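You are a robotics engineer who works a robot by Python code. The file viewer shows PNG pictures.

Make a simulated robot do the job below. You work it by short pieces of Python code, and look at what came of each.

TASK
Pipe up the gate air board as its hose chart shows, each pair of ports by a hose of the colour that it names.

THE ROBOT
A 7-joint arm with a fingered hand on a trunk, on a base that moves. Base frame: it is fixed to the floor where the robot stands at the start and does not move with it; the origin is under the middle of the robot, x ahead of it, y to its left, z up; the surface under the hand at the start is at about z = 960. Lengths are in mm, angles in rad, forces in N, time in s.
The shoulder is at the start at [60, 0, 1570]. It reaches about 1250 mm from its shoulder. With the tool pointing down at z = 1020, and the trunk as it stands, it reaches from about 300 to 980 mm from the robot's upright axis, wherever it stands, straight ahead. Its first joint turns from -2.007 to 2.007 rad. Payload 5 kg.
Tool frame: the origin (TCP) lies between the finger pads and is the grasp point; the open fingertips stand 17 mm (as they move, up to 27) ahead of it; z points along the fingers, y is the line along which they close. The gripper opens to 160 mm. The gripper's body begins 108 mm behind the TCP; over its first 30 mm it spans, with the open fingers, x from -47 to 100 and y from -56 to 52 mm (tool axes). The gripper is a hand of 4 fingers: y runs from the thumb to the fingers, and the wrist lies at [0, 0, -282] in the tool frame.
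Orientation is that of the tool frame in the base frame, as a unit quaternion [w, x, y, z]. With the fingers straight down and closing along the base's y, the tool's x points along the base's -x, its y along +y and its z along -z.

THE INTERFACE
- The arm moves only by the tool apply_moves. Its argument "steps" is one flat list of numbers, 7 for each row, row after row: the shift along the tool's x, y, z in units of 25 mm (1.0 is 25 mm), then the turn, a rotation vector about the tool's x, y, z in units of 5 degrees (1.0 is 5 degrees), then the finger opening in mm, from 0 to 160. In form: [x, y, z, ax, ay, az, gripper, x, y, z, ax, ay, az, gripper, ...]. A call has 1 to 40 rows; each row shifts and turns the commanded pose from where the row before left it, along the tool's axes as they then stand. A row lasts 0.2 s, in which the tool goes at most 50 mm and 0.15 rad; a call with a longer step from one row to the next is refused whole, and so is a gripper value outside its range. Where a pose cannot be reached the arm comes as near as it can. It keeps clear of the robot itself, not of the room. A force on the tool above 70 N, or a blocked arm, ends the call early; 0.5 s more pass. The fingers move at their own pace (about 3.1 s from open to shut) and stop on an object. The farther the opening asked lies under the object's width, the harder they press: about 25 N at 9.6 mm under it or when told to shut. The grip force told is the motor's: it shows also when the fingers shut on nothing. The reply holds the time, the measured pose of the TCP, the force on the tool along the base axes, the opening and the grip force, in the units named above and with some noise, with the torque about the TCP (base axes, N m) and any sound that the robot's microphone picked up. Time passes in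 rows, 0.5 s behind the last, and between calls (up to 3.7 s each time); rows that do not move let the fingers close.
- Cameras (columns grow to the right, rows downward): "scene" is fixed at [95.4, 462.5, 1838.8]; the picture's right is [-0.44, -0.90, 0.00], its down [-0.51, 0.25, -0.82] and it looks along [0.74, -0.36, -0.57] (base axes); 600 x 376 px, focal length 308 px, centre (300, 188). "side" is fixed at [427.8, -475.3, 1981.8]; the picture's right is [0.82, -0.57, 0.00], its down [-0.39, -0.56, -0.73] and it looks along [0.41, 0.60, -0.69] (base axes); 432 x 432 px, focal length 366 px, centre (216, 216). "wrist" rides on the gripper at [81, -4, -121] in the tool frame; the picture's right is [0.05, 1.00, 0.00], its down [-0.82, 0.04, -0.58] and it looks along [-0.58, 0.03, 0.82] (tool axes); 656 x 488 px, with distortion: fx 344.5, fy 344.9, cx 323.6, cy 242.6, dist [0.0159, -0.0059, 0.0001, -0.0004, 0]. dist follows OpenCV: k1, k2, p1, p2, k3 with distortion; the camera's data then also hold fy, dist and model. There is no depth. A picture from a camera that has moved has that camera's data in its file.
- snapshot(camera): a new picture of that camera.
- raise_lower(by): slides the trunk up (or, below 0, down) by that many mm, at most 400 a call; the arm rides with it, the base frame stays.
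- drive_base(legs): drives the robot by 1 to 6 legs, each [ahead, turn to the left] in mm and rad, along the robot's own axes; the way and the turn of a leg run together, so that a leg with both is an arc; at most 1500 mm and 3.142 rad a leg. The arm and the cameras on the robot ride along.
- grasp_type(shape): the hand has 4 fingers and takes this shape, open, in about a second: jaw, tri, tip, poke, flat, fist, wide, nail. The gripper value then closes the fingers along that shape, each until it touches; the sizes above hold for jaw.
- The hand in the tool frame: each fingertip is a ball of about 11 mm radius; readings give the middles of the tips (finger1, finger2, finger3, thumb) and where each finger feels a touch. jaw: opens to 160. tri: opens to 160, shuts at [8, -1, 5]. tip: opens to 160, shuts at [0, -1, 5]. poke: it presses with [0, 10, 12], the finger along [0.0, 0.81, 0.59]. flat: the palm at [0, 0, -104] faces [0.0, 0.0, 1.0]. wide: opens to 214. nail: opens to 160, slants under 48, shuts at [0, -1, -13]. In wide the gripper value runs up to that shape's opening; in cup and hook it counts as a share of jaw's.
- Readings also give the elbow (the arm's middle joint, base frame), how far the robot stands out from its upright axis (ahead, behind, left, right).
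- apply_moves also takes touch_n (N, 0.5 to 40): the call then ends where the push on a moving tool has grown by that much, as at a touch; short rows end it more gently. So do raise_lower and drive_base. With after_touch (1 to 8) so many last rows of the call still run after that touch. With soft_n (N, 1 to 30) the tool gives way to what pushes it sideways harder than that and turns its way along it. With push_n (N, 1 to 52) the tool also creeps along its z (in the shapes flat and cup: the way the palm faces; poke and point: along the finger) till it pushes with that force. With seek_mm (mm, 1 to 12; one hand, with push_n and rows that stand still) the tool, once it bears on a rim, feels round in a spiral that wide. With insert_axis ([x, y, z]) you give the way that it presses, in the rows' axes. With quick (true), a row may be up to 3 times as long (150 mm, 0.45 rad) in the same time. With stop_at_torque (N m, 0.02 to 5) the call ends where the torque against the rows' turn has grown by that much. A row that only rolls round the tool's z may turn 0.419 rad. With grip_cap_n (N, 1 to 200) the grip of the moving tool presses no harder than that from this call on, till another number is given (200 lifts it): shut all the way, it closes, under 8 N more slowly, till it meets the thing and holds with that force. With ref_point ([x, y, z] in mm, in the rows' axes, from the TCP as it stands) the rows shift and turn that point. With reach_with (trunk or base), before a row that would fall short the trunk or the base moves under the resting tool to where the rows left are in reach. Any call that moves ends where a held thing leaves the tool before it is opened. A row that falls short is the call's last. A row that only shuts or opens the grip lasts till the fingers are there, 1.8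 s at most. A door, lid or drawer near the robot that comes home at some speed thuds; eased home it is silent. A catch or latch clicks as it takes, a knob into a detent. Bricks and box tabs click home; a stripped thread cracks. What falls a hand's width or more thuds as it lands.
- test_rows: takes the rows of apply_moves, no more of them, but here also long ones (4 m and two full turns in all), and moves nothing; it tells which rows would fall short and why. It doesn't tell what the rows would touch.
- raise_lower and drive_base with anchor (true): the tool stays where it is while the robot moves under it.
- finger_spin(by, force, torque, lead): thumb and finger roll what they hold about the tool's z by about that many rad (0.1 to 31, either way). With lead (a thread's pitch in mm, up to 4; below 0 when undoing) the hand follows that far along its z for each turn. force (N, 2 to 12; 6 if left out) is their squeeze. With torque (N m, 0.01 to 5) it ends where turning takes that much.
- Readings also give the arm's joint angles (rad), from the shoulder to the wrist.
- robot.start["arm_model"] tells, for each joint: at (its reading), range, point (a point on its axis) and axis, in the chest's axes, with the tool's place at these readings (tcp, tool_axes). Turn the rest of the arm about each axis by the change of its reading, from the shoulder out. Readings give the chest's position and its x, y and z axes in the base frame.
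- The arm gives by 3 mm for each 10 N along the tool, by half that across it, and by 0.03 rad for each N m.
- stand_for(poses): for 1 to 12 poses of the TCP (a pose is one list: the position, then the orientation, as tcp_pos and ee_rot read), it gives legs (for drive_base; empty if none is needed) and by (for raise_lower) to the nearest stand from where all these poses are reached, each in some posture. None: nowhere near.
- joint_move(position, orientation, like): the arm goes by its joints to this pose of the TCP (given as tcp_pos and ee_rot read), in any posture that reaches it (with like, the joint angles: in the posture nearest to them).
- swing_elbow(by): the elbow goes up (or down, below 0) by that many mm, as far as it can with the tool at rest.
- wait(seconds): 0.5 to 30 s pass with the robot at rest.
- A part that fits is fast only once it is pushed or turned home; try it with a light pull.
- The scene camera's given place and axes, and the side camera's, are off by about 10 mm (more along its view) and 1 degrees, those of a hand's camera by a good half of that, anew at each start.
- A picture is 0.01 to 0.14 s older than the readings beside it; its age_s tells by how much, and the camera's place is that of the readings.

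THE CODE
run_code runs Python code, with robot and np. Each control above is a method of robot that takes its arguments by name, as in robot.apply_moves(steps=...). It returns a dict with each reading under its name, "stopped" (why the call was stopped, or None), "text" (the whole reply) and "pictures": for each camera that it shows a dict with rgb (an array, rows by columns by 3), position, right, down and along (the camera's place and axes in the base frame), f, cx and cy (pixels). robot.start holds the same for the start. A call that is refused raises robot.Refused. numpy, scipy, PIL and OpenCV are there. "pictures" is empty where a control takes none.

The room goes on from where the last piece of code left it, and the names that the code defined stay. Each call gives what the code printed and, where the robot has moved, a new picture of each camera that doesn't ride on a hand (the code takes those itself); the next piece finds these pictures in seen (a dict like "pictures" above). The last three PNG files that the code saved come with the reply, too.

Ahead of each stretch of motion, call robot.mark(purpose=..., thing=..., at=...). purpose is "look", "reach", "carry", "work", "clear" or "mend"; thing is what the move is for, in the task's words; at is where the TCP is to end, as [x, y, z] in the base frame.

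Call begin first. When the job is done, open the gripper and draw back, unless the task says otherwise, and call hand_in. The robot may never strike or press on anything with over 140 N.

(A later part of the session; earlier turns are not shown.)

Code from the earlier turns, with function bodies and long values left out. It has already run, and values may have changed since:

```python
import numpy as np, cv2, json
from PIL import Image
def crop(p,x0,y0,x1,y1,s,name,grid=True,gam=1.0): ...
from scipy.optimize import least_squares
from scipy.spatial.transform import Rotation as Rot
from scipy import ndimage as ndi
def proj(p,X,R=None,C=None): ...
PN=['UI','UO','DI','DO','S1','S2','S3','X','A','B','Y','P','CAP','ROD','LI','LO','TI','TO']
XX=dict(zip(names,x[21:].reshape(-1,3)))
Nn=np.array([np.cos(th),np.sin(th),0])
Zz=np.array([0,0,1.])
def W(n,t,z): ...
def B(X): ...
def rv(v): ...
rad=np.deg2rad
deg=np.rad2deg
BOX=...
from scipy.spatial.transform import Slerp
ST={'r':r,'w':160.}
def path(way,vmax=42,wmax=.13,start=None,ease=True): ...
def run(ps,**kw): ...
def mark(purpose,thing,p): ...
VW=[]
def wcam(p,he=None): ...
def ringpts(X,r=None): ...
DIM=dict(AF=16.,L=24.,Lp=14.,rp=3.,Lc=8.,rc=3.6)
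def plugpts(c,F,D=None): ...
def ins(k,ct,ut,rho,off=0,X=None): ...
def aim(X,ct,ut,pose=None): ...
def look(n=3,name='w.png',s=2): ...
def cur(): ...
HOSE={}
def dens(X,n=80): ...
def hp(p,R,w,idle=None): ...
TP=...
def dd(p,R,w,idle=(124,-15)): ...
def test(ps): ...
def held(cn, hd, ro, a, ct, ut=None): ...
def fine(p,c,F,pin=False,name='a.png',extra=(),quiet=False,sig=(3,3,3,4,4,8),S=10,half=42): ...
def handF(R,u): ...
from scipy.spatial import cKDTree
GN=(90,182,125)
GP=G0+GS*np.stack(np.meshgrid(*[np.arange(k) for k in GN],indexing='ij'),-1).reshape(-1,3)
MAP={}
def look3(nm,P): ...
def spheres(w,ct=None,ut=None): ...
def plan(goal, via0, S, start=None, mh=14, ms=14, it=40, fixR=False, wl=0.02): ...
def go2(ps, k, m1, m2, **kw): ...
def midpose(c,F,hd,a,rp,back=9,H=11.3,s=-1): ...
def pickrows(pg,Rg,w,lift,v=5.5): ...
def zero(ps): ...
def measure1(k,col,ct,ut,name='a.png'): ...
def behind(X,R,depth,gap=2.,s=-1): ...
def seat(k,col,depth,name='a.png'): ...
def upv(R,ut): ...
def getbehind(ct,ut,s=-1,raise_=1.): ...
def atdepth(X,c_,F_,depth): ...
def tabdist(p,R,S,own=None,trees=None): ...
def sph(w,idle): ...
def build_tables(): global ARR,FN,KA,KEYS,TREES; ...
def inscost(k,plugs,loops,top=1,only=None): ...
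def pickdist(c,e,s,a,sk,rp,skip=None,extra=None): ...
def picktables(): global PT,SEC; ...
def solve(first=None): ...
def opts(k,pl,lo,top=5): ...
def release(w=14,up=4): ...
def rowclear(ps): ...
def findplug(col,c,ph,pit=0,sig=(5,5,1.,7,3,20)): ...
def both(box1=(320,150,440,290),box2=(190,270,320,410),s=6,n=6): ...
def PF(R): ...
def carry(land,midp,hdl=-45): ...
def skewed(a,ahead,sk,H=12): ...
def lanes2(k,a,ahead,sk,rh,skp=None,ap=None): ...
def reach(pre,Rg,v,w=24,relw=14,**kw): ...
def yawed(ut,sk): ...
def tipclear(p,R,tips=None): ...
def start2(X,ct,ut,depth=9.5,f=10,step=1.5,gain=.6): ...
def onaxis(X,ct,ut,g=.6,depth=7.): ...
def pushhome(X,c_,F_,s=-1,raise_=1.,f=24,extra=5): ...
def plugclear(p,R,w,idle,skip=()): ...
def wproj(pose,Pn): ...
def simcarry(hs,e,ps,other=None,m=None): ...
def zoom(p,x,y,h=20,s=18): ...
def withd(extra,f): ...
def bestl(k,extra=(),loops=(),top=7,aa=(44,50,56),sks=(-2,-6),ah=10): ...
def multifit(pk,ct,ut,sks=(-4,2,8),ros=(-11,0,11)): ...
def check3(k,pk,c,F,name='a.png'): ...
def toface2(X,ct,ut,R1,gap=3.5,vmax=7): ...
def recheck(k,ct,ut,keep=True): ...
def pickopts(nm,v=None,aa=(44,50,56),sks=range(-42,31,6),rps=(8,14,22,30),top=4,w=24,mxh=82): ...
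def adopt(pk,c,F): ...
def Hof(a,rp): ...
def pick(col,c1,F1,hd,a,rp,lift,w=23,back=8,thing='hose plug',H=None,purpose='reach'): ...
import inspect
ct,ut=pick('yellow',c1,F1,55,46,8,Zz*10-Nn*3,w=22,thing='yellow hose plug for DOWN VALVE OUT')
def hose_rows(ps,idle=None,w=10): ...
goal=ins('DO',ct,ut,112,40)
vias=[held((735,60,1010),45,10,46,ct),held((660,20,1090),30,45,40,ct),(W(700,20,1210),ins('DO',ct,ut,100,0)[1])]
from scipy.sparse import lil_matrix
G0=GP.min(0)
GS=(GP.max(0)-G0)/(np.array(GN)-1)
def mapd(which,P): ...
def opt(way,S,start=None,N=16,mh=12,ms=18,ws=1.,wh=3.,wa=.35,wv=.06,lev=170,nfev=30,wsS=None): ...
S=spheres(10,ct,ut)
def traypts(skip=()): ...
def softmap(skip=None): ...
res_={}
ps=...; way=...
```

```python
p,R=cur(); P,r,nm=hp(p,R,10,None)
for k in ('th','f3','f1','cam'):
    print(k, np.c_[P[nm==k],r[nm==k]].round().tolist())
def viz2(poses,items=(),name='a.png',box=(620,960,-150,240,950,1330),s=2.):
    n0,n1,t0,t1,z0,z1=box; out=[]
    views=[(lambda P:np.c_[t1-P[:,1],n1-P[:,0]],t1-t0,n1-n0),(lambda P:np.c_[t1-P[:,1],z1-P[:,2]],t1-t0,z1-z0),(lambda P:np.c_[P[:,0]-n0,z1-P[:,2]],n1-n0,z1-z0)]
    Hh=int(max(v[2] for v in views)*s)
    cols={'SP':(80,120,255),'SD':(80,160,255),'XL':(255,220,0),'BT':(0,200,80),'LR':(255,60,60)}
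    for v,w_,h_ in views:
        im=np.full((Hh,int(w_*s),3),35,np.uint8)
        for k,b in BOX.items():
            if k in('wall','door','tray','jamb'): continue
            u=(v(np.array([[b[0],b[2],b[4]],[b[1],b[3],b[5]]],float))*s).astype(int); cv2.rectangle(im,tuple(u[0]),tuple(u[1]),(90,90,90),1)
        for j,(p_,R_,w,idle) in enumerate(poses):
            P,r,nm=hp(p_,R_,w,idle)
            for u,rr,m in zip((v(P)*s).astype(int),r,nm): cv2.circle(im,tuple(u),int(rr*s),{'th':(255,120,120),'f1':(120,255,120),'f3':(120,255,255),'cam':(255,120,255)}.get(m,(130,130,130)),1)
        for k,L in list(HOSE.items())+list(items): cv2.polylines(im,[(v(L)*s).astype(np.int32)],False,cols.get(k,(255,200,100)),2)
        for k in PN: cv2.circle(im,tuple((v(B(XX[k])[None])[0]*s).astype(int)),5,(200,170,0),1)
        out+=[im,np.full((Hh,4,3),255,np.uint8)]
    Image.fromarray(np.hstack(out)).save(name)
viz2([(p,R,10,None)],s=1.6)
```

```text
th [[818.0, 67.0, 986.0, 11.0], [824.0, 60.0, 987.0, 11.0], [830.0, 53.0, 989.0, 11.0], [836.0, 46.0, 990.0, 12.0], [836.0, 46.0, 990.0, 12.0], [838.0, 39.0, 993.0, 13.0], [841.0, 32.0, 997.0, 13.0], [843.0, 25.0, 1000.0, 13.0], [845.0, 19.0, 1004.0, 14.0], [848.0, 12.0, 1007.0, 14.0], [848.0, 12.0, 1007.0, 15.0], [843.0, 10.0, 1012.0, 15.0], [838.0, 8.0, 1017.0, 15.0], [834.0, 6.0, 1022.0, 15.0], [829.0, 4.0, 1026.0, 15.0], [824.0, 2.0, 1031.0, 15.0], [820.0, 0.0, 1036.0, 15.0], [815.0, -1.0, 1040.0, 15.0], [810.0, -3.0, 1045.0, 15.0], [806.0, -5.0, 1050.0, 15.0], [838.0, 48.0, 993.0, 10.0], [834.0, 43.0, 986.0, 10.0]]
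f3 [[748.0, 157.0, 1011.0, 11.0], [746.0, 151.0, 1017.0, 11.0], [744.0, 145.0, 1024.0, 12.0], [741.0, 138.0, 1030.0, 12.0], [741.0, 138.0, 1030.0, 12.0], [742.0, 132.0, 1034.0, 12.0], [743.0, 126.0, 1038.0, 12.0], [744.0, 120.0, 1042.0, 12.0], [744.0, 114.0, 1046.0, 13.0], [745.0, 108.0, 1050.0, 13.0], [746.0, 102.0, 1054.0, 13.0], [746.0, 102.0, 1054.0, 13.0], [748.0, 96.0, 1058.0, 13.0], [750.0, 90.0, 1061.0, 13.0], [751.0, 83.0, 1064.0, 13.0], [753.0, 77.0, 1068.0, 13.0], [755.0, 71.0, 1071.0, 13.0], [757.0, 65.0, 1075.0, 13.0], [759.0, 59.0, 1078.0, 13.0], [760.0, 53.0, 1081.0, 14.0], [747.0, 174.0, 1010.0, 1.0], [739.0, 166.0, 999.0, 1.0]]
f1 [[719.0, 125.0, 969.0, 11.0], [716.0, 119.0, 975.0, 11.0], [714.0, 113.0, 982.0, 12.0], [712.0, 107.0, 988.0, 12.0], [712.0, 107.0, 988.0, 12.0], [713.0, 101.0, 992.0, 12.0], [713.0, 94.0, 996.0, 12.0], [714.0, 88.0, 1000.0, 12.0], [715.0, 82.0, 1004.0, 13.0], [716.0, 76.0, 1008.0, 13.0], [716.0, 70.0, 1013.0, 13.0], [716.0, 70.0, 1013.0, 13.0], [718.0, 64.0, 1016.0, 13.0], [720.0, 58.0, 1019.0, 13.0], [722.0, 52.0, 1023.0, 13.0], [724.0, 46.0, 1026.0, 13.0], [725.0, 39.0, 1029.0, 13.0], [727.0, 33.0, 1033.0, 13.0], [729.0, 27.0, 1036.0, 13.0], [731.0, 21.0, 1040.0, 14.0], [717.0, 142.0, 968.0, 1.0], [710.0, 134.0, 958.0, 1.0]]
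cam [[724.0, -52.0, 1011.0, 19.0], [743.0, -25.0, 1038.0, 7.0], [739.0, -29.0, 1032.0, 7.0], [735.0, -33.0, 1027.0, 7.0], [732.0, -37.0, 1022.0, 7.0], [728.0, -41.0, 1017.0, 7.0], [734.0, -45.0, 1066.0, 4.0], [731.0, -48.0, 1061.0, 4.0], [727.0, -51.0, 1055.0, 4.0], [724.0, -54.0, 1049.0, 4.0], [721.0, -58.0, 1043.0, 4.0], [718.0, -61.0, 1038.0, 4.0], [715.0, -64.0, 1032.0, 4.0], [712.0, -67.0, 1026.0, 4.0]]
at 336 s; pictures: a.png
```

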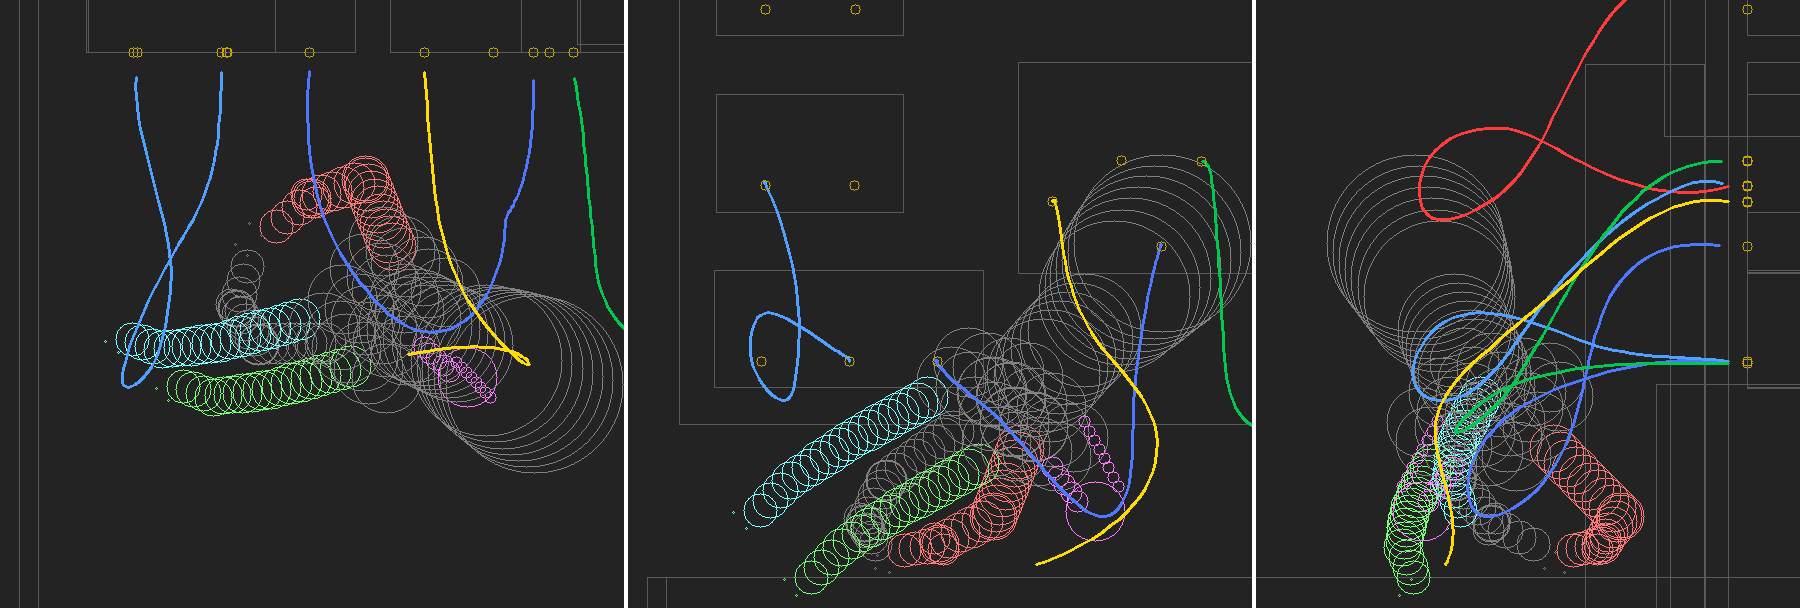

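```python
import itertools
S=spheres(10,ct,ut)
Hs={k:cKDTree(dens(v,250)) for k,v in HOSE.items()}; Tp=cKDTree(traypts(['Y1a']))
def clr(p_,R_):
    P=B(S[:,:3]@R_.T+p_); o={k:float((Hs[k].query(P)[0]-S[:,3]-2).min()) for k in('SP','SD','XL')}; o['pl']=float((Tp.query(P)[0]-S[:,3]-8).min()); o['tray']=float((P[:,2]-S[:,3]-960).min()); return o
p0,R0=cur(); out=[]
for t1,z1,hd1,ro1,a1 in itertools.product((60,80,100,120),(992,1002,1012),(35,50,65),(8,16,24),(42,48,54)):
    pv,Rv=held((745,t1,z1),hd1,ro1,a1,ct); pe=pv-Nn*70+Zz*8
    sl=Slerp([0,1],Rot.from_matrix([R0,Rv])); seq=[(p0+(pv-p0)*f+Zz*10*np.sin(np.pi*f)*(1-f),sl(f).as_matrix()) for f in(.35,.55,.75,1)]+[(pv+(pe-pv)*f,Rv) for f in(.2,.4,.6,.8,1)]
    cs=[clr(*x) for x in seq]; m={k:round(min(c_[k] for c_ in cs)) for k in cs[0]}
    out.append((min(m['SP'],6)+min(m['SD'],6)+min(m['XL'],6)/2+2*min(m['pl'],5)+3*min(m['tray'],5),(t1,z1,hd1,ro1,a1),m))
out.sort(key=lambda x:-x[0])
for o in out[:10]: print(o)
```

```text
(24.0, (60, 1012, 35, 8, 54), {'SP': -10, 'SD': 12, 'XL': 10, 'pl': 11, 'tray': 16})
(24.0, (100, 992, 35, 16, 42), {'SP': -10, 'SD': 11, 'XL': 20, 'pl': 6, 'tray': 12})
(23.0, (100, 992, 35, 16, 48), {'SP': -11, 'SD': 8, 'XL': 19, 'pl': 6, 'tray': 13})
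(23.0, (100, 1002, 35, 16, 42), {'SP': -11, 'SD': 7, 'XL': 20, 'pl': 9, 'tray': 16})
(23.0, (120, 992, 35, 8, 42), {'SP': -11, 'SD': 10, 'XL': 31, 'pl': 6, 'tray': 7})
(22.0, (60, 1012, 35, 8, 48), {'SP': -12, 'SD': 13, 'XL': 10, 'pl': 10, 'tray': 15})
(22.0, (60, 1012, 35, 16, 48), {'SP': -12, 'SD': 10, 'XL': 6, 'pl': 10, 'tray': 20})
(22.0, (80, 1002, 35, 16, 48), {'SP': -12, 'SD': 9, 'XL': 15, 'pl': 7, 'tray': 17})
(22.0, (100, 992, 65, 8, 54), {'SP': -12, 'SD': 20, 'XL': 6, 'pl': 6, 'tray': 8})
(22.0, (120, 992, 35, 8, 48), {'SP': -12, 'SD': 6, 'XL': 31, 'pl': 6, 'tray': 8})
at 336 s; pictures: none, as the robot has not moved
```

```python
v1=held((748,98,1001),38,16,43,ct); v2=held((685,92,1012),36,20,43,ct)
v0=(p0+(v1[0]-p0)*.3+Zz*6,Slerp([0,1],Rot.from_matrix([R0,v1[1]]))(.3).as_matrix())
way2=opt([held((665,70,1080),38,45,44,ct),(W(700,65,1170),ins('DO',ct,ut,90,0)[1]),goal],S,start=v2,ms=20,N=12,ws=1.2)
ps=zero(path([(p_,R_,0) for p_,R_ in [v0,v1,v2]+way2],vmax=34))
test(ps); hose_rows(ps)
```

```text
opt 1293 -> 430 it 14
21 rows [(-14, 'body', 'SP', 0), (1, 'body', 'XL', 20), (6, 'f1', 'tray', 0), (9, 'f3', 'SD', 1), (26, 'f3', 'UP', 20), (33, 'f3', 'DOWN', 20)] 
  every row is in reach
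fingertips at the last pose, as now bent (base frame): [[808.0, 280.0, 1317.0], [823.0, 287.0, 1224.0], [859.0, 251.0, 1307.0], [820.0, 296.0, 1193.0]]
[799.  87. 986.] hd 62 pit 44 {'SP': (-14, 'body'), 'SD': (19, 'f3'), 'XL': (2, 'wrist')} (6, 'f1', 'tray')
[779.  92. 995.] hd 58 pit 43 {'SP': (-13, 'th'), 'SD': (9, 'f3'), 'XL': (23, 'body')} (20, 'f1', 'tray')
[ 757.   97. 1001.] hd 54 pit 41 {'SP': (2, 'th'), 'SD': (9, 'f3')} (31, 'f1', 'tray')
[ 727.   97. 1007.] hd 53 pit 41 {'SP': (18, 'th')} (41, 'f1', 'tray')
[ 695.   94. 1013.] hd 53 pit 40 {} (50, 'f1', 'tray')
[ 693.   95. 1027.] hd 53 pit 36 {} (55, 'cam', 'rimF')
[ 702.   99. 1044.] hd 51 pit 32 {} (63, 'cam', 'rimF')
[ 712.  101. 1060.] hd 50 pit 27 {'SD': (19, 'f3')} (72, 'cam', 'rimF')
[ 721.  103. 1075.] hd 48 pit 24 {'SD': (23, 'f3')} (82, 'cam', 'rimF')
[ 731.  104. 1089.] hd 46 pit 20 {} (94, 'cam', 'rimF')
[ 741.  104. 1101.] hd 44 pit 17 {} (99, 'f2', 'tray')
[ 751.  104. 1113.] hd 42 pit 15 {} (99, 'f2', 'tray')
[ 762.  104. 1124.] hd 40 pit 12 {} (99, 'f2', 'tray')
[ 774.  104. 1135.] hd 38 pit 10 {} (95, 'f3', 'plugDI')
[ 787.  103. 1146.] hd 36 pit 7 {} (89, 'f3', 'plugDI')
[ 801.  103. 1158.] hd 35 pit 4 {'SD': (24, 'nails')} (86, 'f3', 'plugDI')
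[ 818.  102. 1171.] hd 35 pit 0 {'SD': (24, 'th')} (70, 'f3', 'DOWN')
[ 838.  100. 1185.] hd 36 pit -5 {'SD': (21, 'th')} (53, 'f3', 'DOWN')
[ 857.   99. 1199.] hd 40 pit -10 {'SD': (19, 'th'), 'XL': (24, 'body')} (38, 'f3', 'UP')
[ 870.   97. 1209.] hd 44 pit -14 {'SD': (18, 'th'), 'XL': (8, 'body')} (29, 'f3', 'UP')
[ 876.   96. 1214.] hd 46 pit -16 {'SD': (19, 'th'), 'XL': (1, 'body')} (26, 'f3', 'UP')
at 336 s; pictures: scene, side
```

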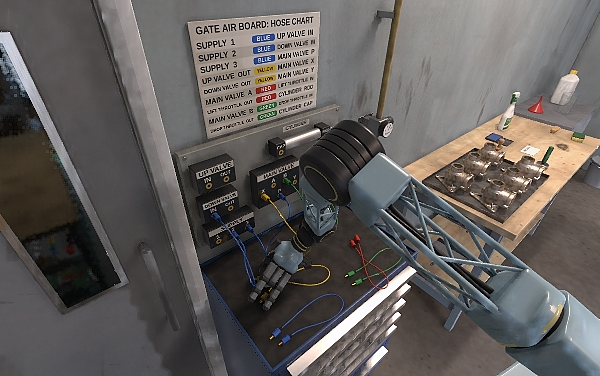

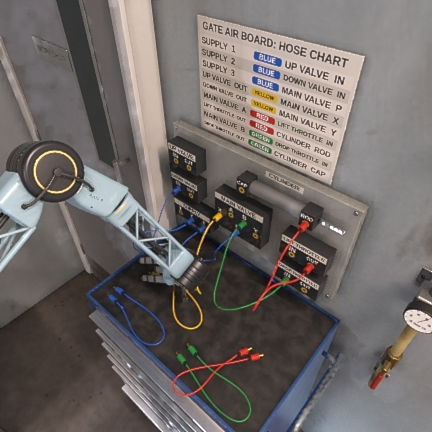

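```python
v1=held((760,96,999),40,16,43,ct); v2=held((720,96,1012),36,26,43,ct)
v0=(p0+(v1[0]-p0)*.3+Zz*6,Slerp([0,1],Rot.from_matrix([R0,v1[1]]))(.3).as_matrix())
way2=opt([held((705,95,1050),34,50,44,ct),(W(740,100,1110),ins('DO',ct,ut,85,0)[1]),goal],S,start=v2,ms=18,N=12,ws=1.5)
ps=zero(path([(p_,R_,0) for p_,R_ in [v0,v1,v2]+way2],vmax=30,wmax=.12))
test(ps); hose_rows(ps)
viz2([(ps[i][0],ps[i][1],10,None) for i in (5,)],s=1.6,name='a.png')
viz2([(ps[i][0],ps[i][1],10,None) for i in (11,)],s=1.6,name='b.png')
```

```text
opt 1257 -> 481 it 12
22 rows [(-16, 'body', 'SP', 0), (0, 'wrist', 'XL', 0), (5, 'f3', 'SD', 2), (6, 'f1', 'tray', 0), (26, 'f3', 'UP', 21), (33, 'f3', 'DOWN', 21)] 
  every row is in reach
fingertips at the last pose, as now bent (base frame): [[808.0, 280.0, 1317.0], [823.0, 287.0, 1224.0], [860.0, 251.0, 1307.0], [821.0, 296.0, 1193.0]]
[801.  87. 986.] hd 62 pit 44 {'SP': (-16, 'body'), 'SD': (19, 'f3'), 'XL': (0, 'wrist')} (6, 'f1', 'tray')
[785.  91. 994.] hd 59 pit 43 {'SP': (-12, 'th'), 'SD': (8, 'f3'), 'XL': (20, 'body')} (19, 'f1', 'tray')
[ 766.   95. 1000.] hd 56 pit 41 {'SP': (-5, 'th'), 'SD': (5, 'f3')} (30, 'f1', 'tray')
[ 743.   97. 1007.] hd 56 pit 40 {'SP': (8, 'th'), 'SD': (10, 'f3')} (46, 'f1', 'tray')
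[ 723.   98. 1018.] hd 58 pit 37 {'SP': (20, 'th'), 'SD': (17, 'f3')} (57, 'cam', 'tray')
[ 724.  104. 1044.] hd 56 pit 31 {'SP': (18, 'th'), 'SD': (17, 'f3')} (65, 'cam', 'tray')
[ 729.  106. 1065.] hd 53 pit 26 {'SP': (18, 'th'), 'SD': (18, 'f3')} (75, 'cam', 'tray')
[ 736.  106. 1080.] hd 50 pit 23 {'SP': (20, 'th'), 'SD': (22, 'f3')} (84, 'cam', 'tray')
[ 742.  105. 1091.] hd 48 pit 21 {'SP': (21, 'th')} (93, 'cam', 'tray')
[ 749.  104. 1101.] hd 45 pit 18 {'SP': (23, 'th')} (99, 'f2', 'tray')
[ 756.  104. 1111.] hd 43 pit 16 {} (99, 'f2', 'tray')
[ 763.  103. 1119.] hd 42 pit 14 {} (99, 'f2', 'tray')
[ 771.  103. 1128.] hd 40 pit 12 {} (99, 'f2', 'tray')
[ 780.  103. 1136.] hd 38 pit 10 {} (94, 'f3', 'plugDI')
[ 790.  103. 1145.] hd 37 pit 7 {} (88, 'f3', 'plugDI')
[ 800.  103. 1154.] hd 37 pit 5 {'SD': (23, 'nails')} (83, 'f3', 'plugDI')
[ 812.  103. 1163.] hd 36 pit 2 {'SD': (23, 'nails')} (79, 'f3', 'DOWN')
[ 826.  103. 1174.] hd 36 pit -1 {'SD': (21, 'th')} (65, 'f3', 'DOWN')
[ 841.  102. 1186.] hd 38 pit -6 {'SD': (19, 'th')} (51, 'f3', 'DOWN')
[ 858.  100. 1199.] hd 40 pit -10 {'SD': (18, 'th'), 'XL': (23, 'body')} (37, 'f3', 'UP')
[ 870.   98. 1209.] hd 44 pit -14 {'SD': (17, 'th'), 'XL': (8, 'body')} (28, 'f3', 'UP')
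[ 876.   96. 1214.] hd 46 pit -16 {'SD': (19, 'th'), 'XL': (1, 'body')} (26, 'f3', 'UP')
at 336 s; pictures: scene, side, a.png, b.png
```

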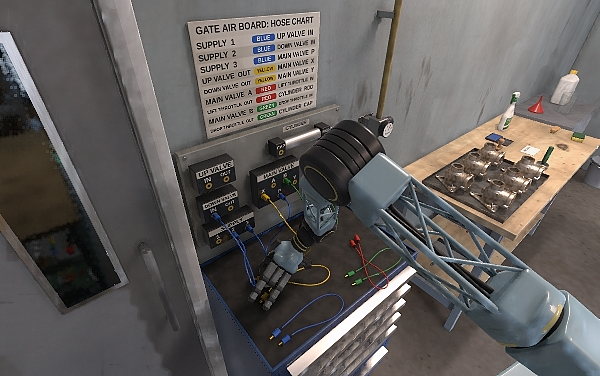

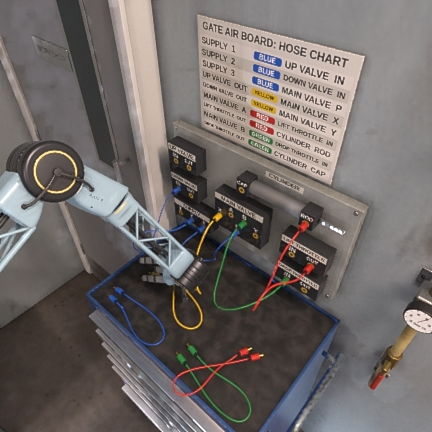

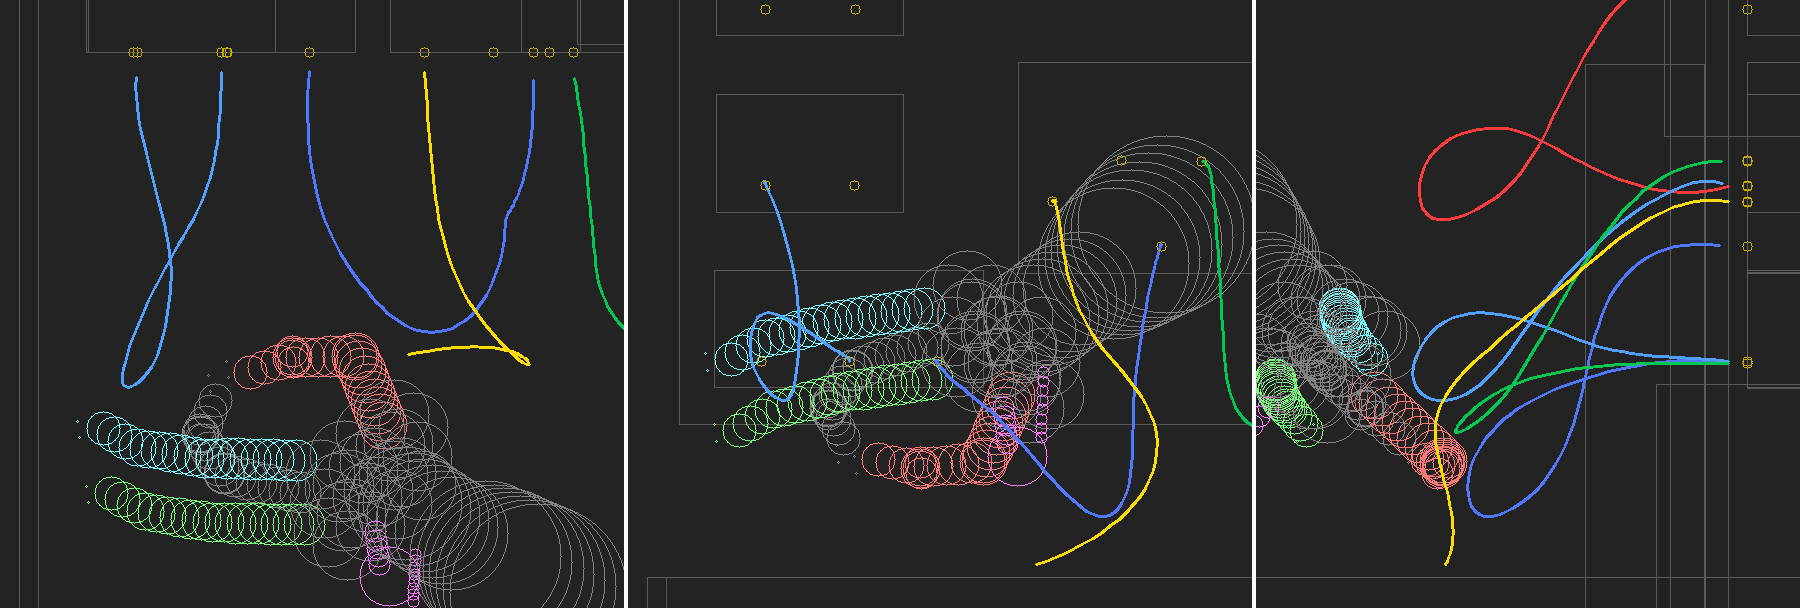

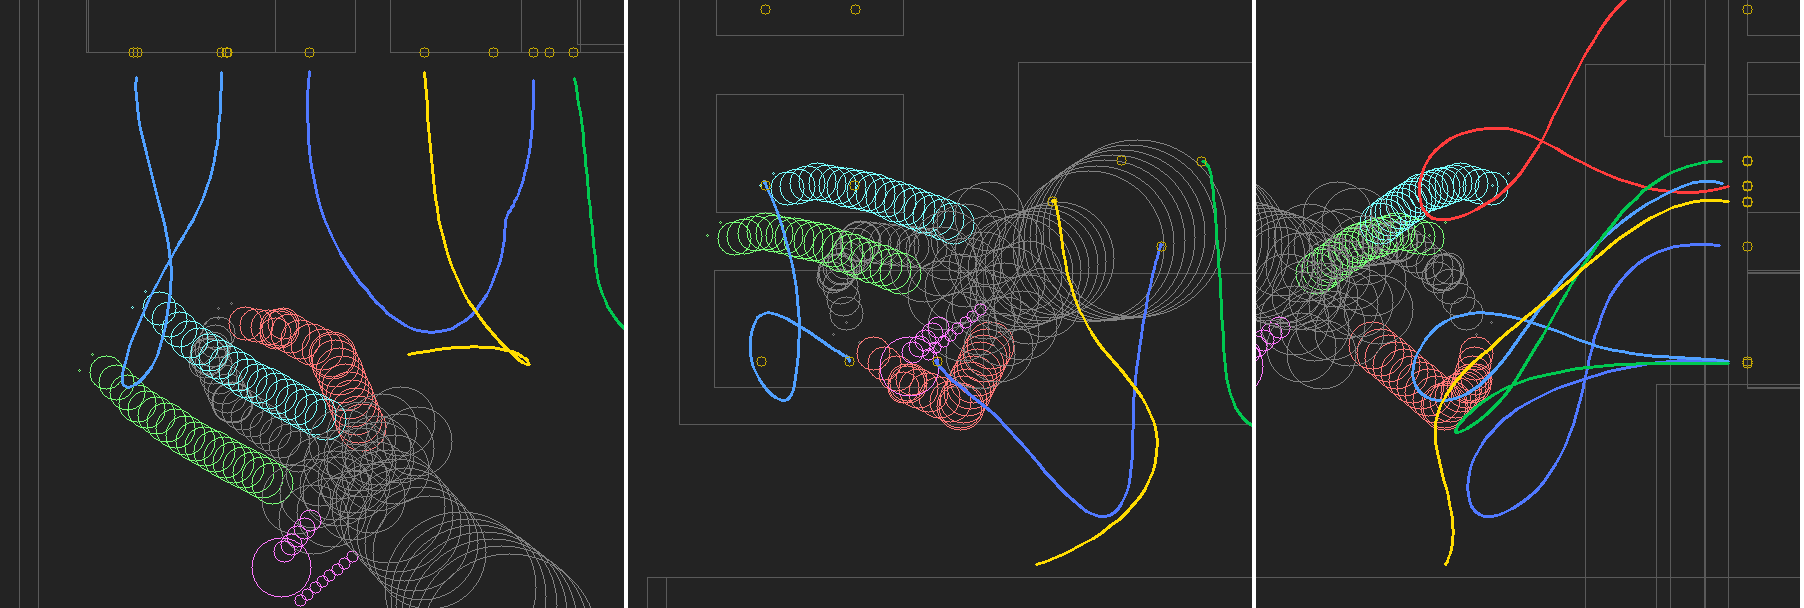

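```python
mark('carry','yellow hose plug to DOWN VALVE OUT',ins('DO',ct,ut,112,0)[0])
r=run(ps,grip_cap_n=17)
pk=look(6); c,F=multifit(pk,ct,ut); X,ct,ut=check3('DO',pk,c,F)
```

```text
t 341.1 stop None ntz [ 876.6   97.4 1213. ] F [ 0.  -0.4 -0.1] M [0.01, -0.04, 0.04] w 5.2 gf 7.5 q [0.005, 1.096, 0.143, 1.763, -0.977, -1.581, 0.393]
    fingertips: [[30.4, 105.4, -0.8], [0.6, 13.5, -10.9], [-30.7, 102.2, 2.1], [0.0, -16.6, -13.2]] | touch: [-, [3.4, 7.0, -2.5], -, [3.9, -8.5, -2.3]] | joints allow a turn about the tool's z of: [2.793, -4.014]
(80, 0.16, 2, 11, array([ 4. ,  0. , -1.8]), np.float64(50.7), np.float64(3.2))
(78, 0.2, -4, 11, array([ 4.3, -0.3, -2.2]), np.float64(50.2), np.float64(1.9))
(79, 0.21, 2, -11, array([2.5, 0.6, 0.1]), np.float64(51.6), np.float64(5.7))
(89, 0.27, 2, 0, array([ 2.7,  0.6, -0.3]), np.float64(51.7), np.float64(5.5))
port DO [ 928.    98.4 1213.2] shift [ 1.  0. -1.] ['UI', 'UO', 'S1']
ring shift [-0.16 -0.09] n 13 med 0.05
fine plug [ 872.8   96.7 1210.2] phi,pitch,roll [-4.1  3.4 29.7] n 83 med 0.16 sd [0.3 0.2 0.1 0.2 0.2 0.5]
in hand: a 50.6 skew 3.1 ahead 3.6 below 10.1
pin tip - port (n,t,z) [-29.   -3.4  -1.3] yaw,pitch -4.1 3.4
at 342 s; pictures: scene, side, w.png, a.png
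```

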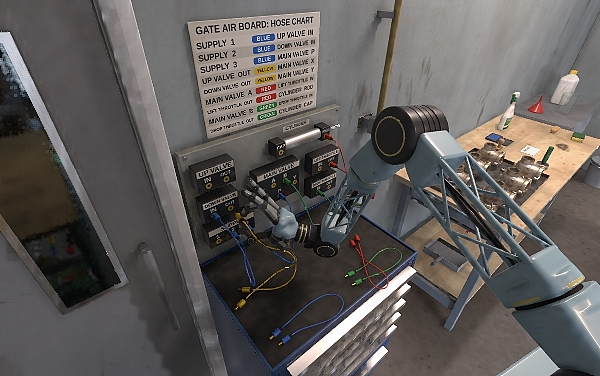

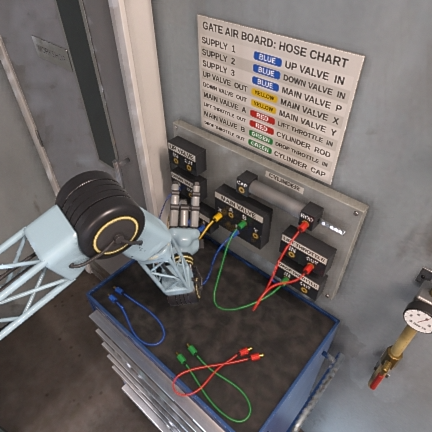

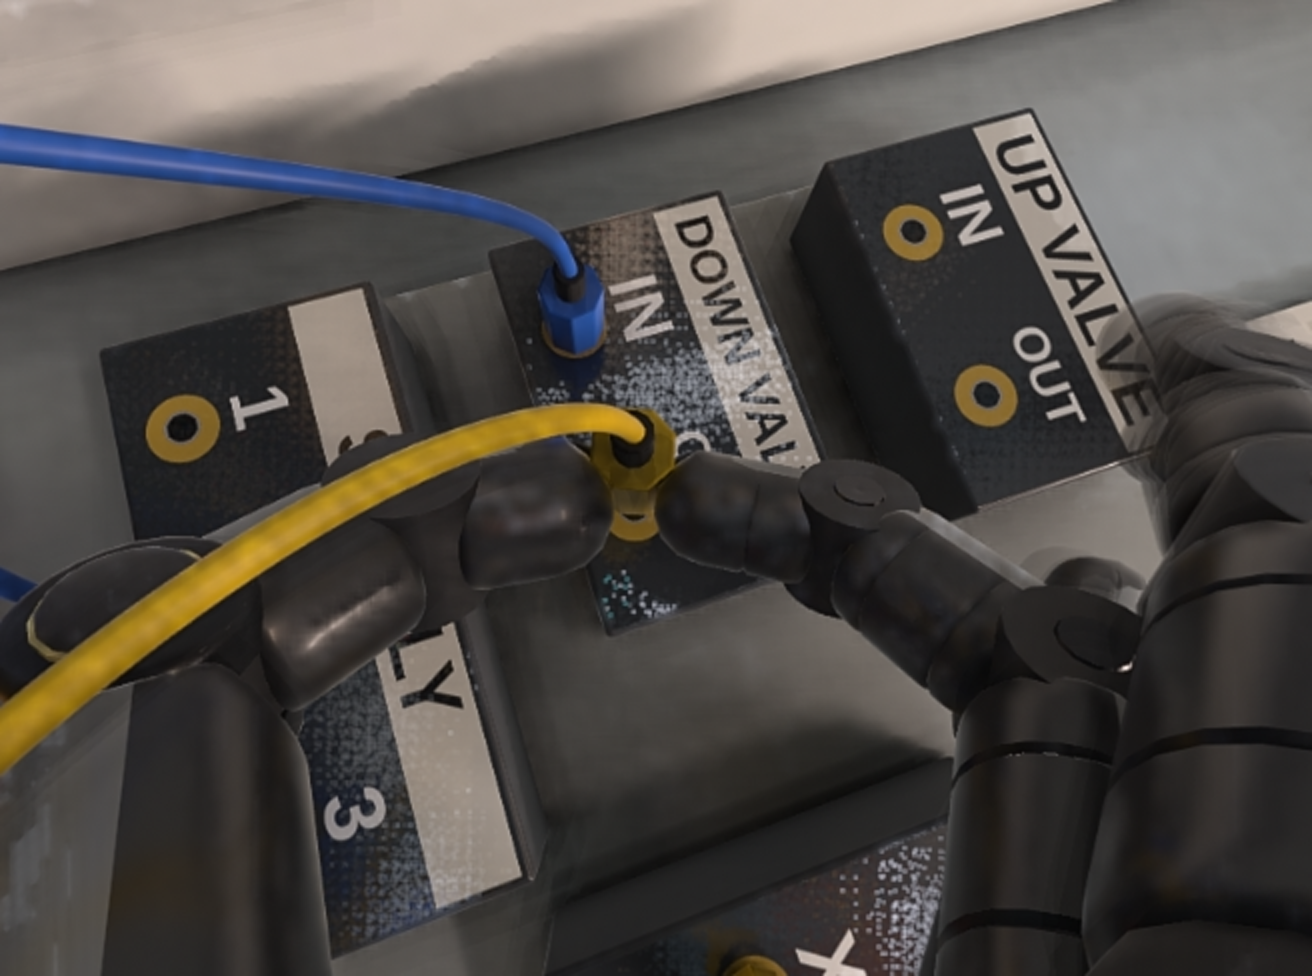

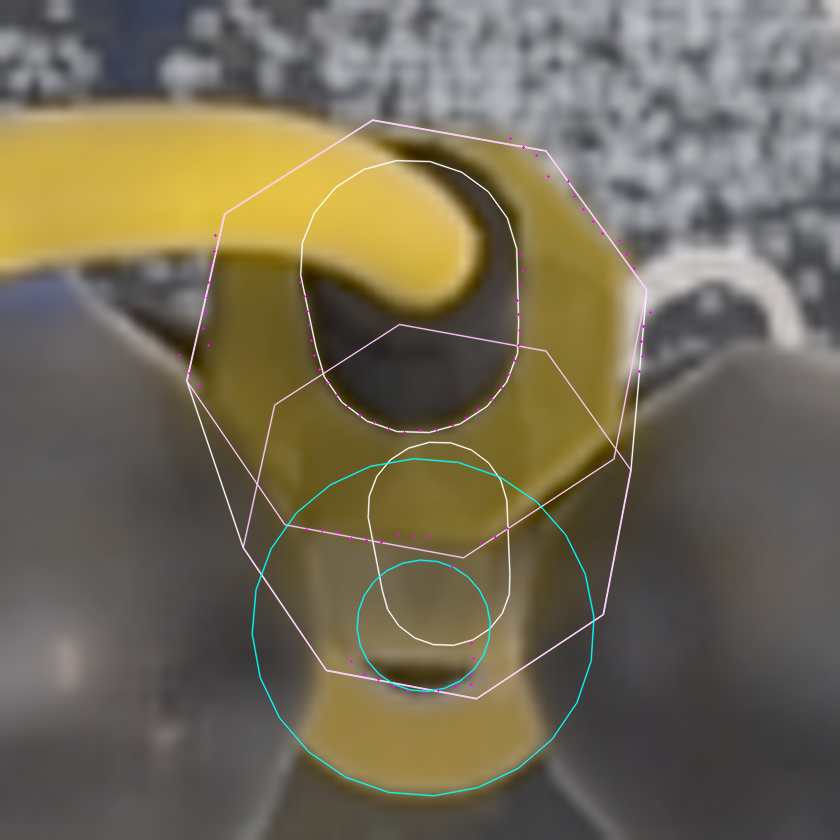

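```python
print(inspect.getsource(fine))
pk=look(10,None)
old=[v for v in VW if abs(B(v['tcp'][0])[2]-977.3)<2 and abs(B(v['tcp'][0])[0]-808.6)<2][-2]
Image.fromarray(np.hstack([crop(old,285,190,350,275,11,None,gam=.75),crop(pk,285,190,350,275,11,None,gam=.6)])).save('b.png')
```

```text
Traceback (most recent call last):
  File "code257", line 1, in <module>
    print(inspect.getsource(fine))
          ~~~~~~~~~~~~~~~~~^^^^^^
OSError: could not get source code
at 342 s; pictures: none, as the robot has not moved
```

```python
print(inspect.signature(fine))
pk=look(10,None)
old=[v for v in VW if abs(B(v['tcp'][0])[2]-977.3)<2 and abs(B(v['tcp'][0])[0]-808.6)<2][-2]
Image.fromarray(np.hstack([crop(old,285,190,350,275,11,None,gam=.75),crop(pk,285,190,350,275,11,None,gam=.6)])).save('b.png')
```

```text
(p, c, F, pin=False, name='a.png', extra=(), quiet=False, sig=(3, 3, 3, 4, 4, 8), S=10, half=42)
at 342 s; pictures: b.png
```

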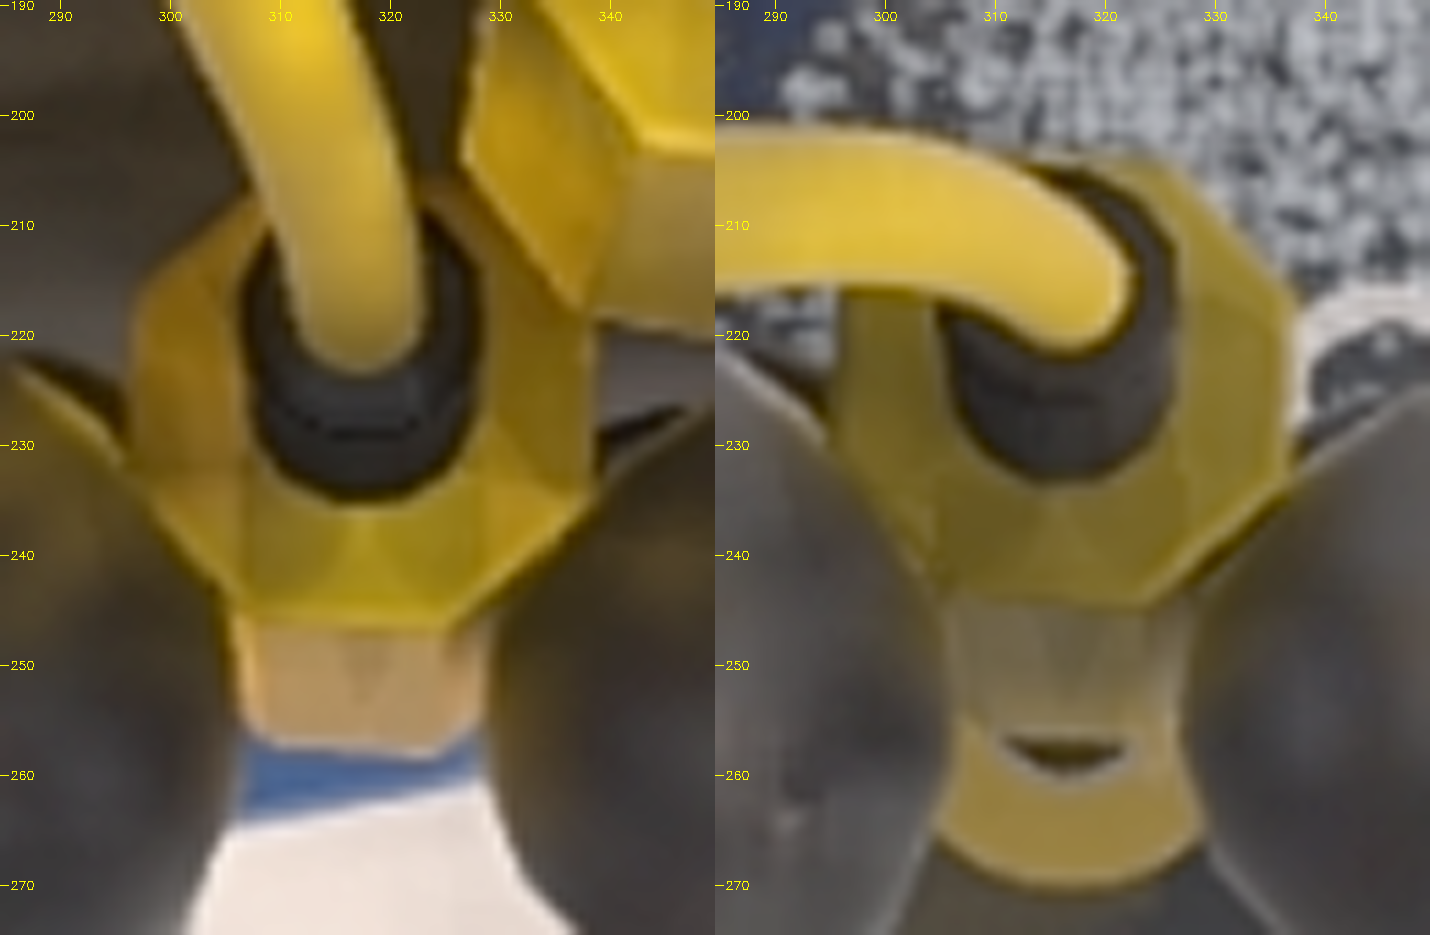

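```python
print(DIM)
def cornerfit(pk,obs,ct0,ut0,ro0=0):
    # obs: list of (face(-1 back,+1 front), (u,v)) corner pixels
    p,R=pk['tcp']; F0=handF(R,R@ut0); F0=rv(F0[:,0]*rad(ro0))@F0; c0=p+R@ct0; RC=wcam(pk)
    def pose(x): return c0+x[:3],rv(rad(x[3:]))@F0
    def res(x):
        U=proj(pk,plugpts(*pose(x))[0],*RC); r=[]
        for f_,uv in obs:
            V=U[:8] if f_<0 else U[8:]; r+=list((V[np.linalg.norm(V-uv,axis=1).argmin()]-uv)/.5)
        return np.r_[r,x[:3]/3,x[3:]/10]
    so=least_squares(res,np.zeros(6)); print('rms',(np.sqrt(np.mean(so.fun[:-6]**2))*.5).round(2)); return pose(so.x)
ct0=np.array([2.3,-.5,.5]); ut0=np.array([-0.742,-0.031,0.67]); ut0/=np.linalg.norm(ut0)
c,F=cornerfit(pk,[(-1,(337.2,217)),(-1,(336.3,233.5)),(-1,(324,244.7)),(-1,(306.3,243.8)),(-1,(295.2,231.5)),(-1,(325,204.2)),(1,(322.5,256.8)),(1,(308,256))],ct0,ut0)
p,R=pk['tcp']; print((R.T@(c-p)).round(1),(R.T@F[:,0]).round(3))
X,ct,ut=check3('DO',pk,c,F)
```

```text
{'AF': 15.7, 'L': 24, 'Lp': 14.4, 'rp': 3.0, 'Lc': 8.0, 'rc': 3.7}
rms 0.24
[ 1.5 -0.4  2.7] [-0.752  0.016  0.659]
port DO [ 928.1   98.4 1213.2] shift [ 1. -0. -1.] ['UI', 'UO', 'S1']
ring shift [-0.16 -0.08] n 13 med 0.06
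fine plug [ 874.7   96.9 1210.7] phi,pitch,roll [-5.5  4.8 23.3] n 85 med 0.25 sd [0.3 0.2 0.1 0.2 0.3 0.5]
in hand: a 51.5 skew 4.9 ahead 5.4 below 10.6
pin tip - port (n,t,z) [-27.1  -3.8  -0.2] yaw,pitch -5.5 4.8
at 342 s; pictures: a.png
```

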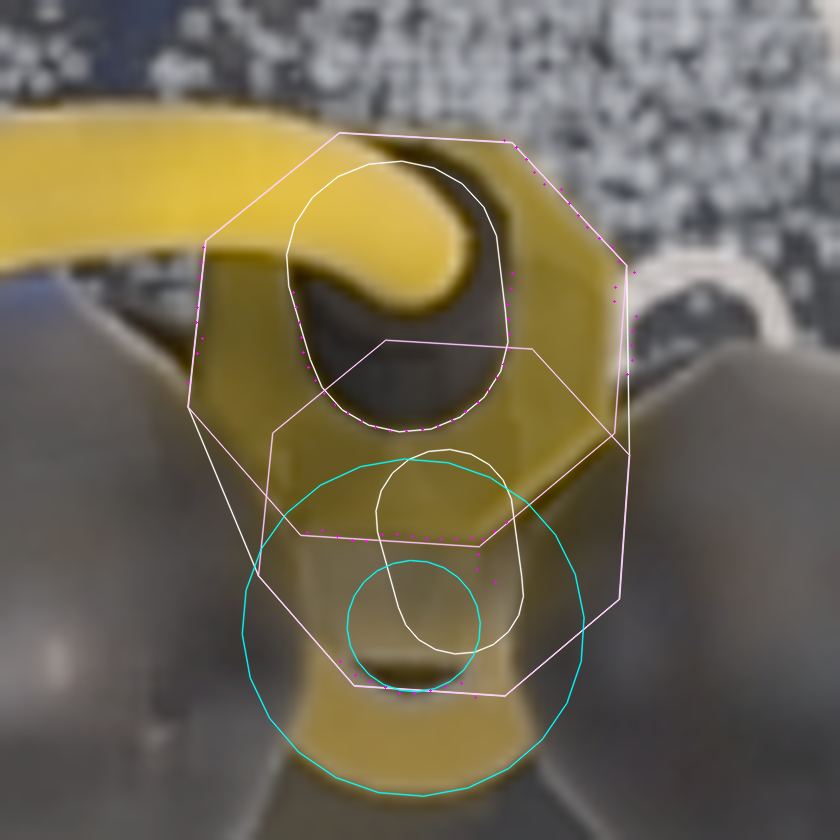

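```python
def segd(P,q):
    A=P; Bq=np.roll(P,-1,0); d=Bq-A; t=np.clip(((q-A)*d).sum(1)/((d*d).sum(1)+1e-9),0,1); D=np.linalg.norm(A+d*t[:,None]-q,axis=1); i=D.argmin()
    return D[i]*np.sign(d[i,0]*(q[1]-A[i,1])-d[i,1]*(q[0]-A[i,0]))
def cornerfit(pk,obs,ct0,ut0,col=(),front=(),ro0=0,name='a.png',X=None,gam=.6):
    p,R=pk['tcp']; F0=handF(R,R@ut0); F0=rv(F0[:,0]*rad(ro0))@F0; c0=p+R@ct0; RC=wcam(pk)
    def pose(x): return c0+x[:3],rv(rad(x[3:]))@F0
    def res(x):
        b_,p_,c_=plugpts(*pose(x)); U=proj(pk,b_,*RC); r=[]
        for f_,uv in obs:
            V=U[:8] if f_<0 else U[8:]; r+=list((V[np.linalg.norm(V-uv,axis=1).argmin()]-uv)/(.5 if f_<0 else 1.))
        C=proj(pk,c_,*RC); Hh=C[cv2.convexHull(C.astype(np.float32),returnPoints=False)[:,0]]
        r+=[segd(Hh,np.array(q,float))/.3 for q in col]+[segd(U[8:],np.array(q,float))/.3 for q in front]
        return np.r_[r,x[:3]/2.5,x[3:]/8]
    so=least_squares(res,np.zeros(6),diff_step=None,x_scale=1); c,F=pose(so.x); print('res',so.fun[:-6].round(1))
    u=R.T@F[:,0]; print('ct',(R.T@(c-p)).round(1),'a',deg(np.arctan2(-u[0],u[2])).round(1),'skew',deg(np.arcsin(u[1])).round(1))
    if name:
        b_,p_,c_=plugpts(c,F); m=proj(pk,c,*RC)[0].round(); x0,y0=int(m[0]-40),int(m[1]-42); im=crop(pk,x0,y0,x0+80,y0+85,11,None,gam=gam)
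        T=lambda P:((proj(pk,P,*RC)-[x0,y0]+.5)*11).astype(np.int32)
        for P in (b_[:8],b_[8:]): cv2.polylines(im,[T(P)],True,(255,180,255),1)
        for P in (p_,c_): cv2.polylines(im,[cv2.convexHull(T(P))],True,(255,255,255),1)
        if X is not None:
            for r_ in (3.7,9.5): cv2.polylines(im,[T(ringpts(X,r_))],True,(0,255,255),1)
        Image.fromarray(im).save(name)
    return c,F
c,F=cornerfit(pk,[(-1,(337.0,217)),(-1,(336.3,233.5)),(-1,(324,244.7)),(-1,(306.3,243.8)),(-1,(295.2,231.5)),(-1,(325,204.2))],ct0,ut0,
   col=[(304.8,218.5),(306,227),(316,233.5),(325,228.5),(326.4,220),(326.5,212.5),(323,207),(317,204.5)],front=[(312,256.3),(320,256.7)],X=X)
p,R=pk['tcp']; ct,ut=R.T@(c-p),R.T@F[:,0]; ST['Ft']=R.T@F; aim(X,ct,ut)
```

```text
res [ 1.3 -3.2  1.8 -1.6 -0.1 -0.3 -1.2 -0.2 -3.4 -1.8  1.  -2.8 -2.4 -1.7 -2.4 -2.3  0.9 -0.2 -3.1 -4.5  1.4  1.3]
ct [ 4.8 -0.9 -1.8] a 49.0 skew -0.7
pin tip - port (n,t,z) [-29.4  -1.1  -3.4] yaw,pitch -1.2 0.4
at 342 s; pictures: a.png
```

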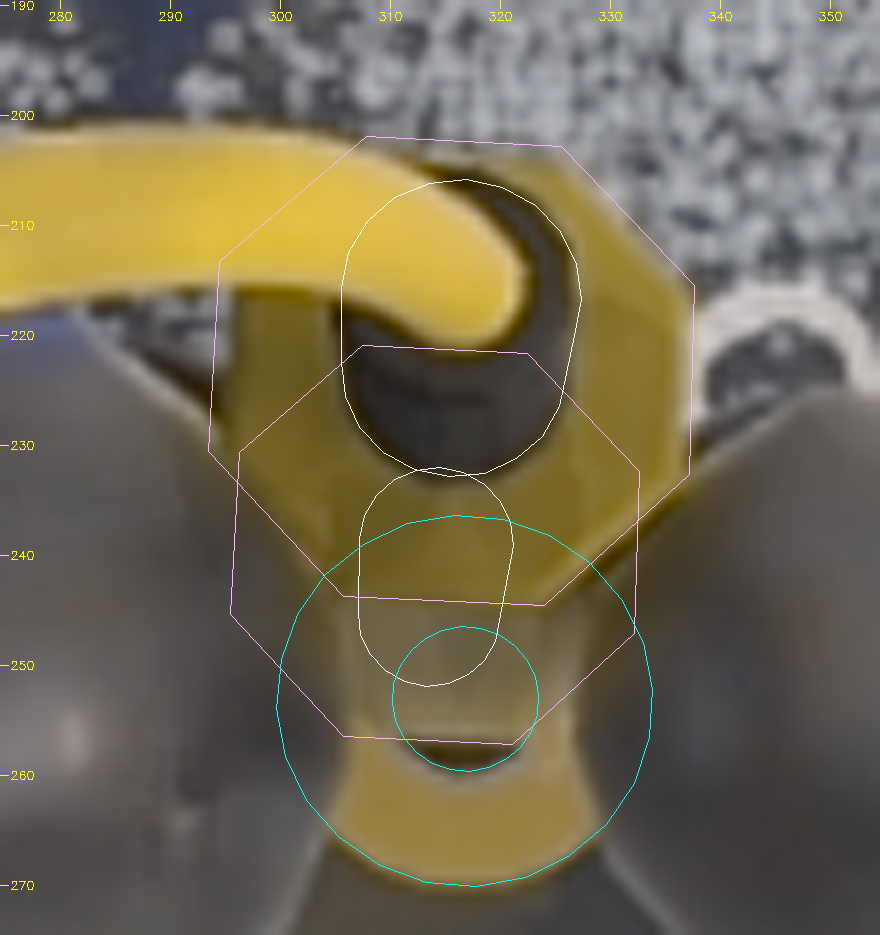

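```python
def cornerfit(pk,obs,ct0,ut0,col=(),front=(),ro0=0,name='a.png',X=None,gam=.6):
    p,R=pk['tcp']; F0=handF(R,R@ut0); F0=rv(F0[:,0]*rad(ro0))@F0; c0=p+R@ct0; RC=wcam(pk)
    def pose(x): return c0+x[:3],rv(rad(x[3:6]))@F0,dict(DIM,rc=3.9+x[6],Lc=8+x[7])
    def res(x):
        b_,p_,c_=plugpts(*pose(x)); U=proj(pk,b_,*RC); r=[]
        for f_,uv in obs:
            V=U[:8] if f_<0 else U[8:]; r+=list((V[np.linalg.norm(V-uv,axis=1).argmin()]-uv)/(.5 if f_<0 else 1.))
        C=proj(pk,c_,*RC); Hh=C[cv2.convexHull(C.astype(np.float32),returnPoints=False)[:,0]]
        r+=[segd(Hh,np.array(q,float))/.3 for q in col]+[segd(U[8:],np.array(q,float))/.3 for q in front]
        return np.r_[r,x[:3]/2.5,x[3:6]/8,x[6]/.3,x[7]/1.]
    so=least_squares(res,np.zeros(8),diff_step=None,x_scale=1); c,F,D_=pose(so.x); print('res',so.fun[:-8].round(1),'collar',round(D_['rc'],2),round(D_['Lc'],1))
    u=R.T@F[:,0]; print('ct',(R.T@(c-p)).round(1),'a',deg(np.arctan2(-u[0],u[2])).round(1),'skew',deg(np.arcsin(u[1])).round(1))
    if name:
        b_,p_,c_=plugpts(c,F,D_); m=proj(pk,c,*RC)[0].round(); x0,y0=int(m[0]-40),int(m[1]-42); im=crop(pk,x0,y0,x0+80,y0+85,11,None,gam=gam)
        T=lambda P:((proj(pk,P,*RC)-[x0,y0]+.5)*11).astype(np.int32)
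        for P in (b_[:8],b_[8:]): cv2.polylines(im,[T(P)],True,(255,180,255),1)
        for P in (p_,c_): cv2.polylines(im,[cv2.convexHull(T(P))],True,(255,255,255),1)
        if X is not None:
            for r_ in (3.7,9.5): cv2.polylines(im,[T(ringpts(X,r_))],True,(0,255,255),1)
        Image.fromarray(im).save(name)
    return c,F
c,F=cornerfit(pk,[(-1,(337.0,217)),(-1,(336.3,233.5)),(-1,(324,244.7)),(-1,(306.3,243.8)),(-1,(295.2,231.5)),(-1,(325,204.2))],ct0,ut0,
   col=[(304.8,218.5),(306,227),(316,233.5),(325,228.5),(326.4,220),(326.5,212.5),(323,207),(317,204.5)],front=[(312,256.3),(320,256.7)],X=X)
p,R=pk['tcp']; ct,ut=R.T@(c-p),R.T@F[:,0]; ST['Ft']=R.T@F; aim(X,ct,ut)
# same for the picture at the pick
c2,F2=cornerfit(old,[(-1,(338.7,218.5)),(-1,(338,235)),(-1,(325.3,246.7)),(-1,(306.7,245.7)),(-1,(296.2,233)),(-1,(297,216.5)),(1,(324.3,258.4)),(1,(308.5,257.2))],ct0,ut0,
   col=[(306.2,218.5),(307,228),(317.5,235.4),(327,229),(328.3,221),(328.3,216),(308.5,211)],front=[(312,257.5),(320,258.2)],name='b.png',gam=.75)
```

```text
res [-0.  -1.2  0.3 -1.  -0.6 -0.5 -0.2 -0.1 -1.3 -0.5  0.6  0.4 -0.1 -0.4  0.9 -0.2  0.6  0.1 -0.4 -0.5  0.3  0.1] collar 3.91 10.5
ct [ 1.8 -0.4  2.3] a 49.1 skew 1.4
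pin tip - port (n,t,z) [-24.3  -0.7  -1.6] yaw,pitch -2.0 2.3
res [-0.1 -0.5 -0.1  0.1 -0.7 -0.4  1.2 -0.2 -1.1 -0.3 -0.3 -0.9 -0.5 -0.1  0.4  0.3  0.3 -0.4  0.6  0.4 -0.  -0.2 -0.6  0.6 -0.4] collar 3.91 9.5
ct [1.9 0.1 1.1] a 48.7 skew 1.2
at 342 s; pictures: a.png, b.png
```

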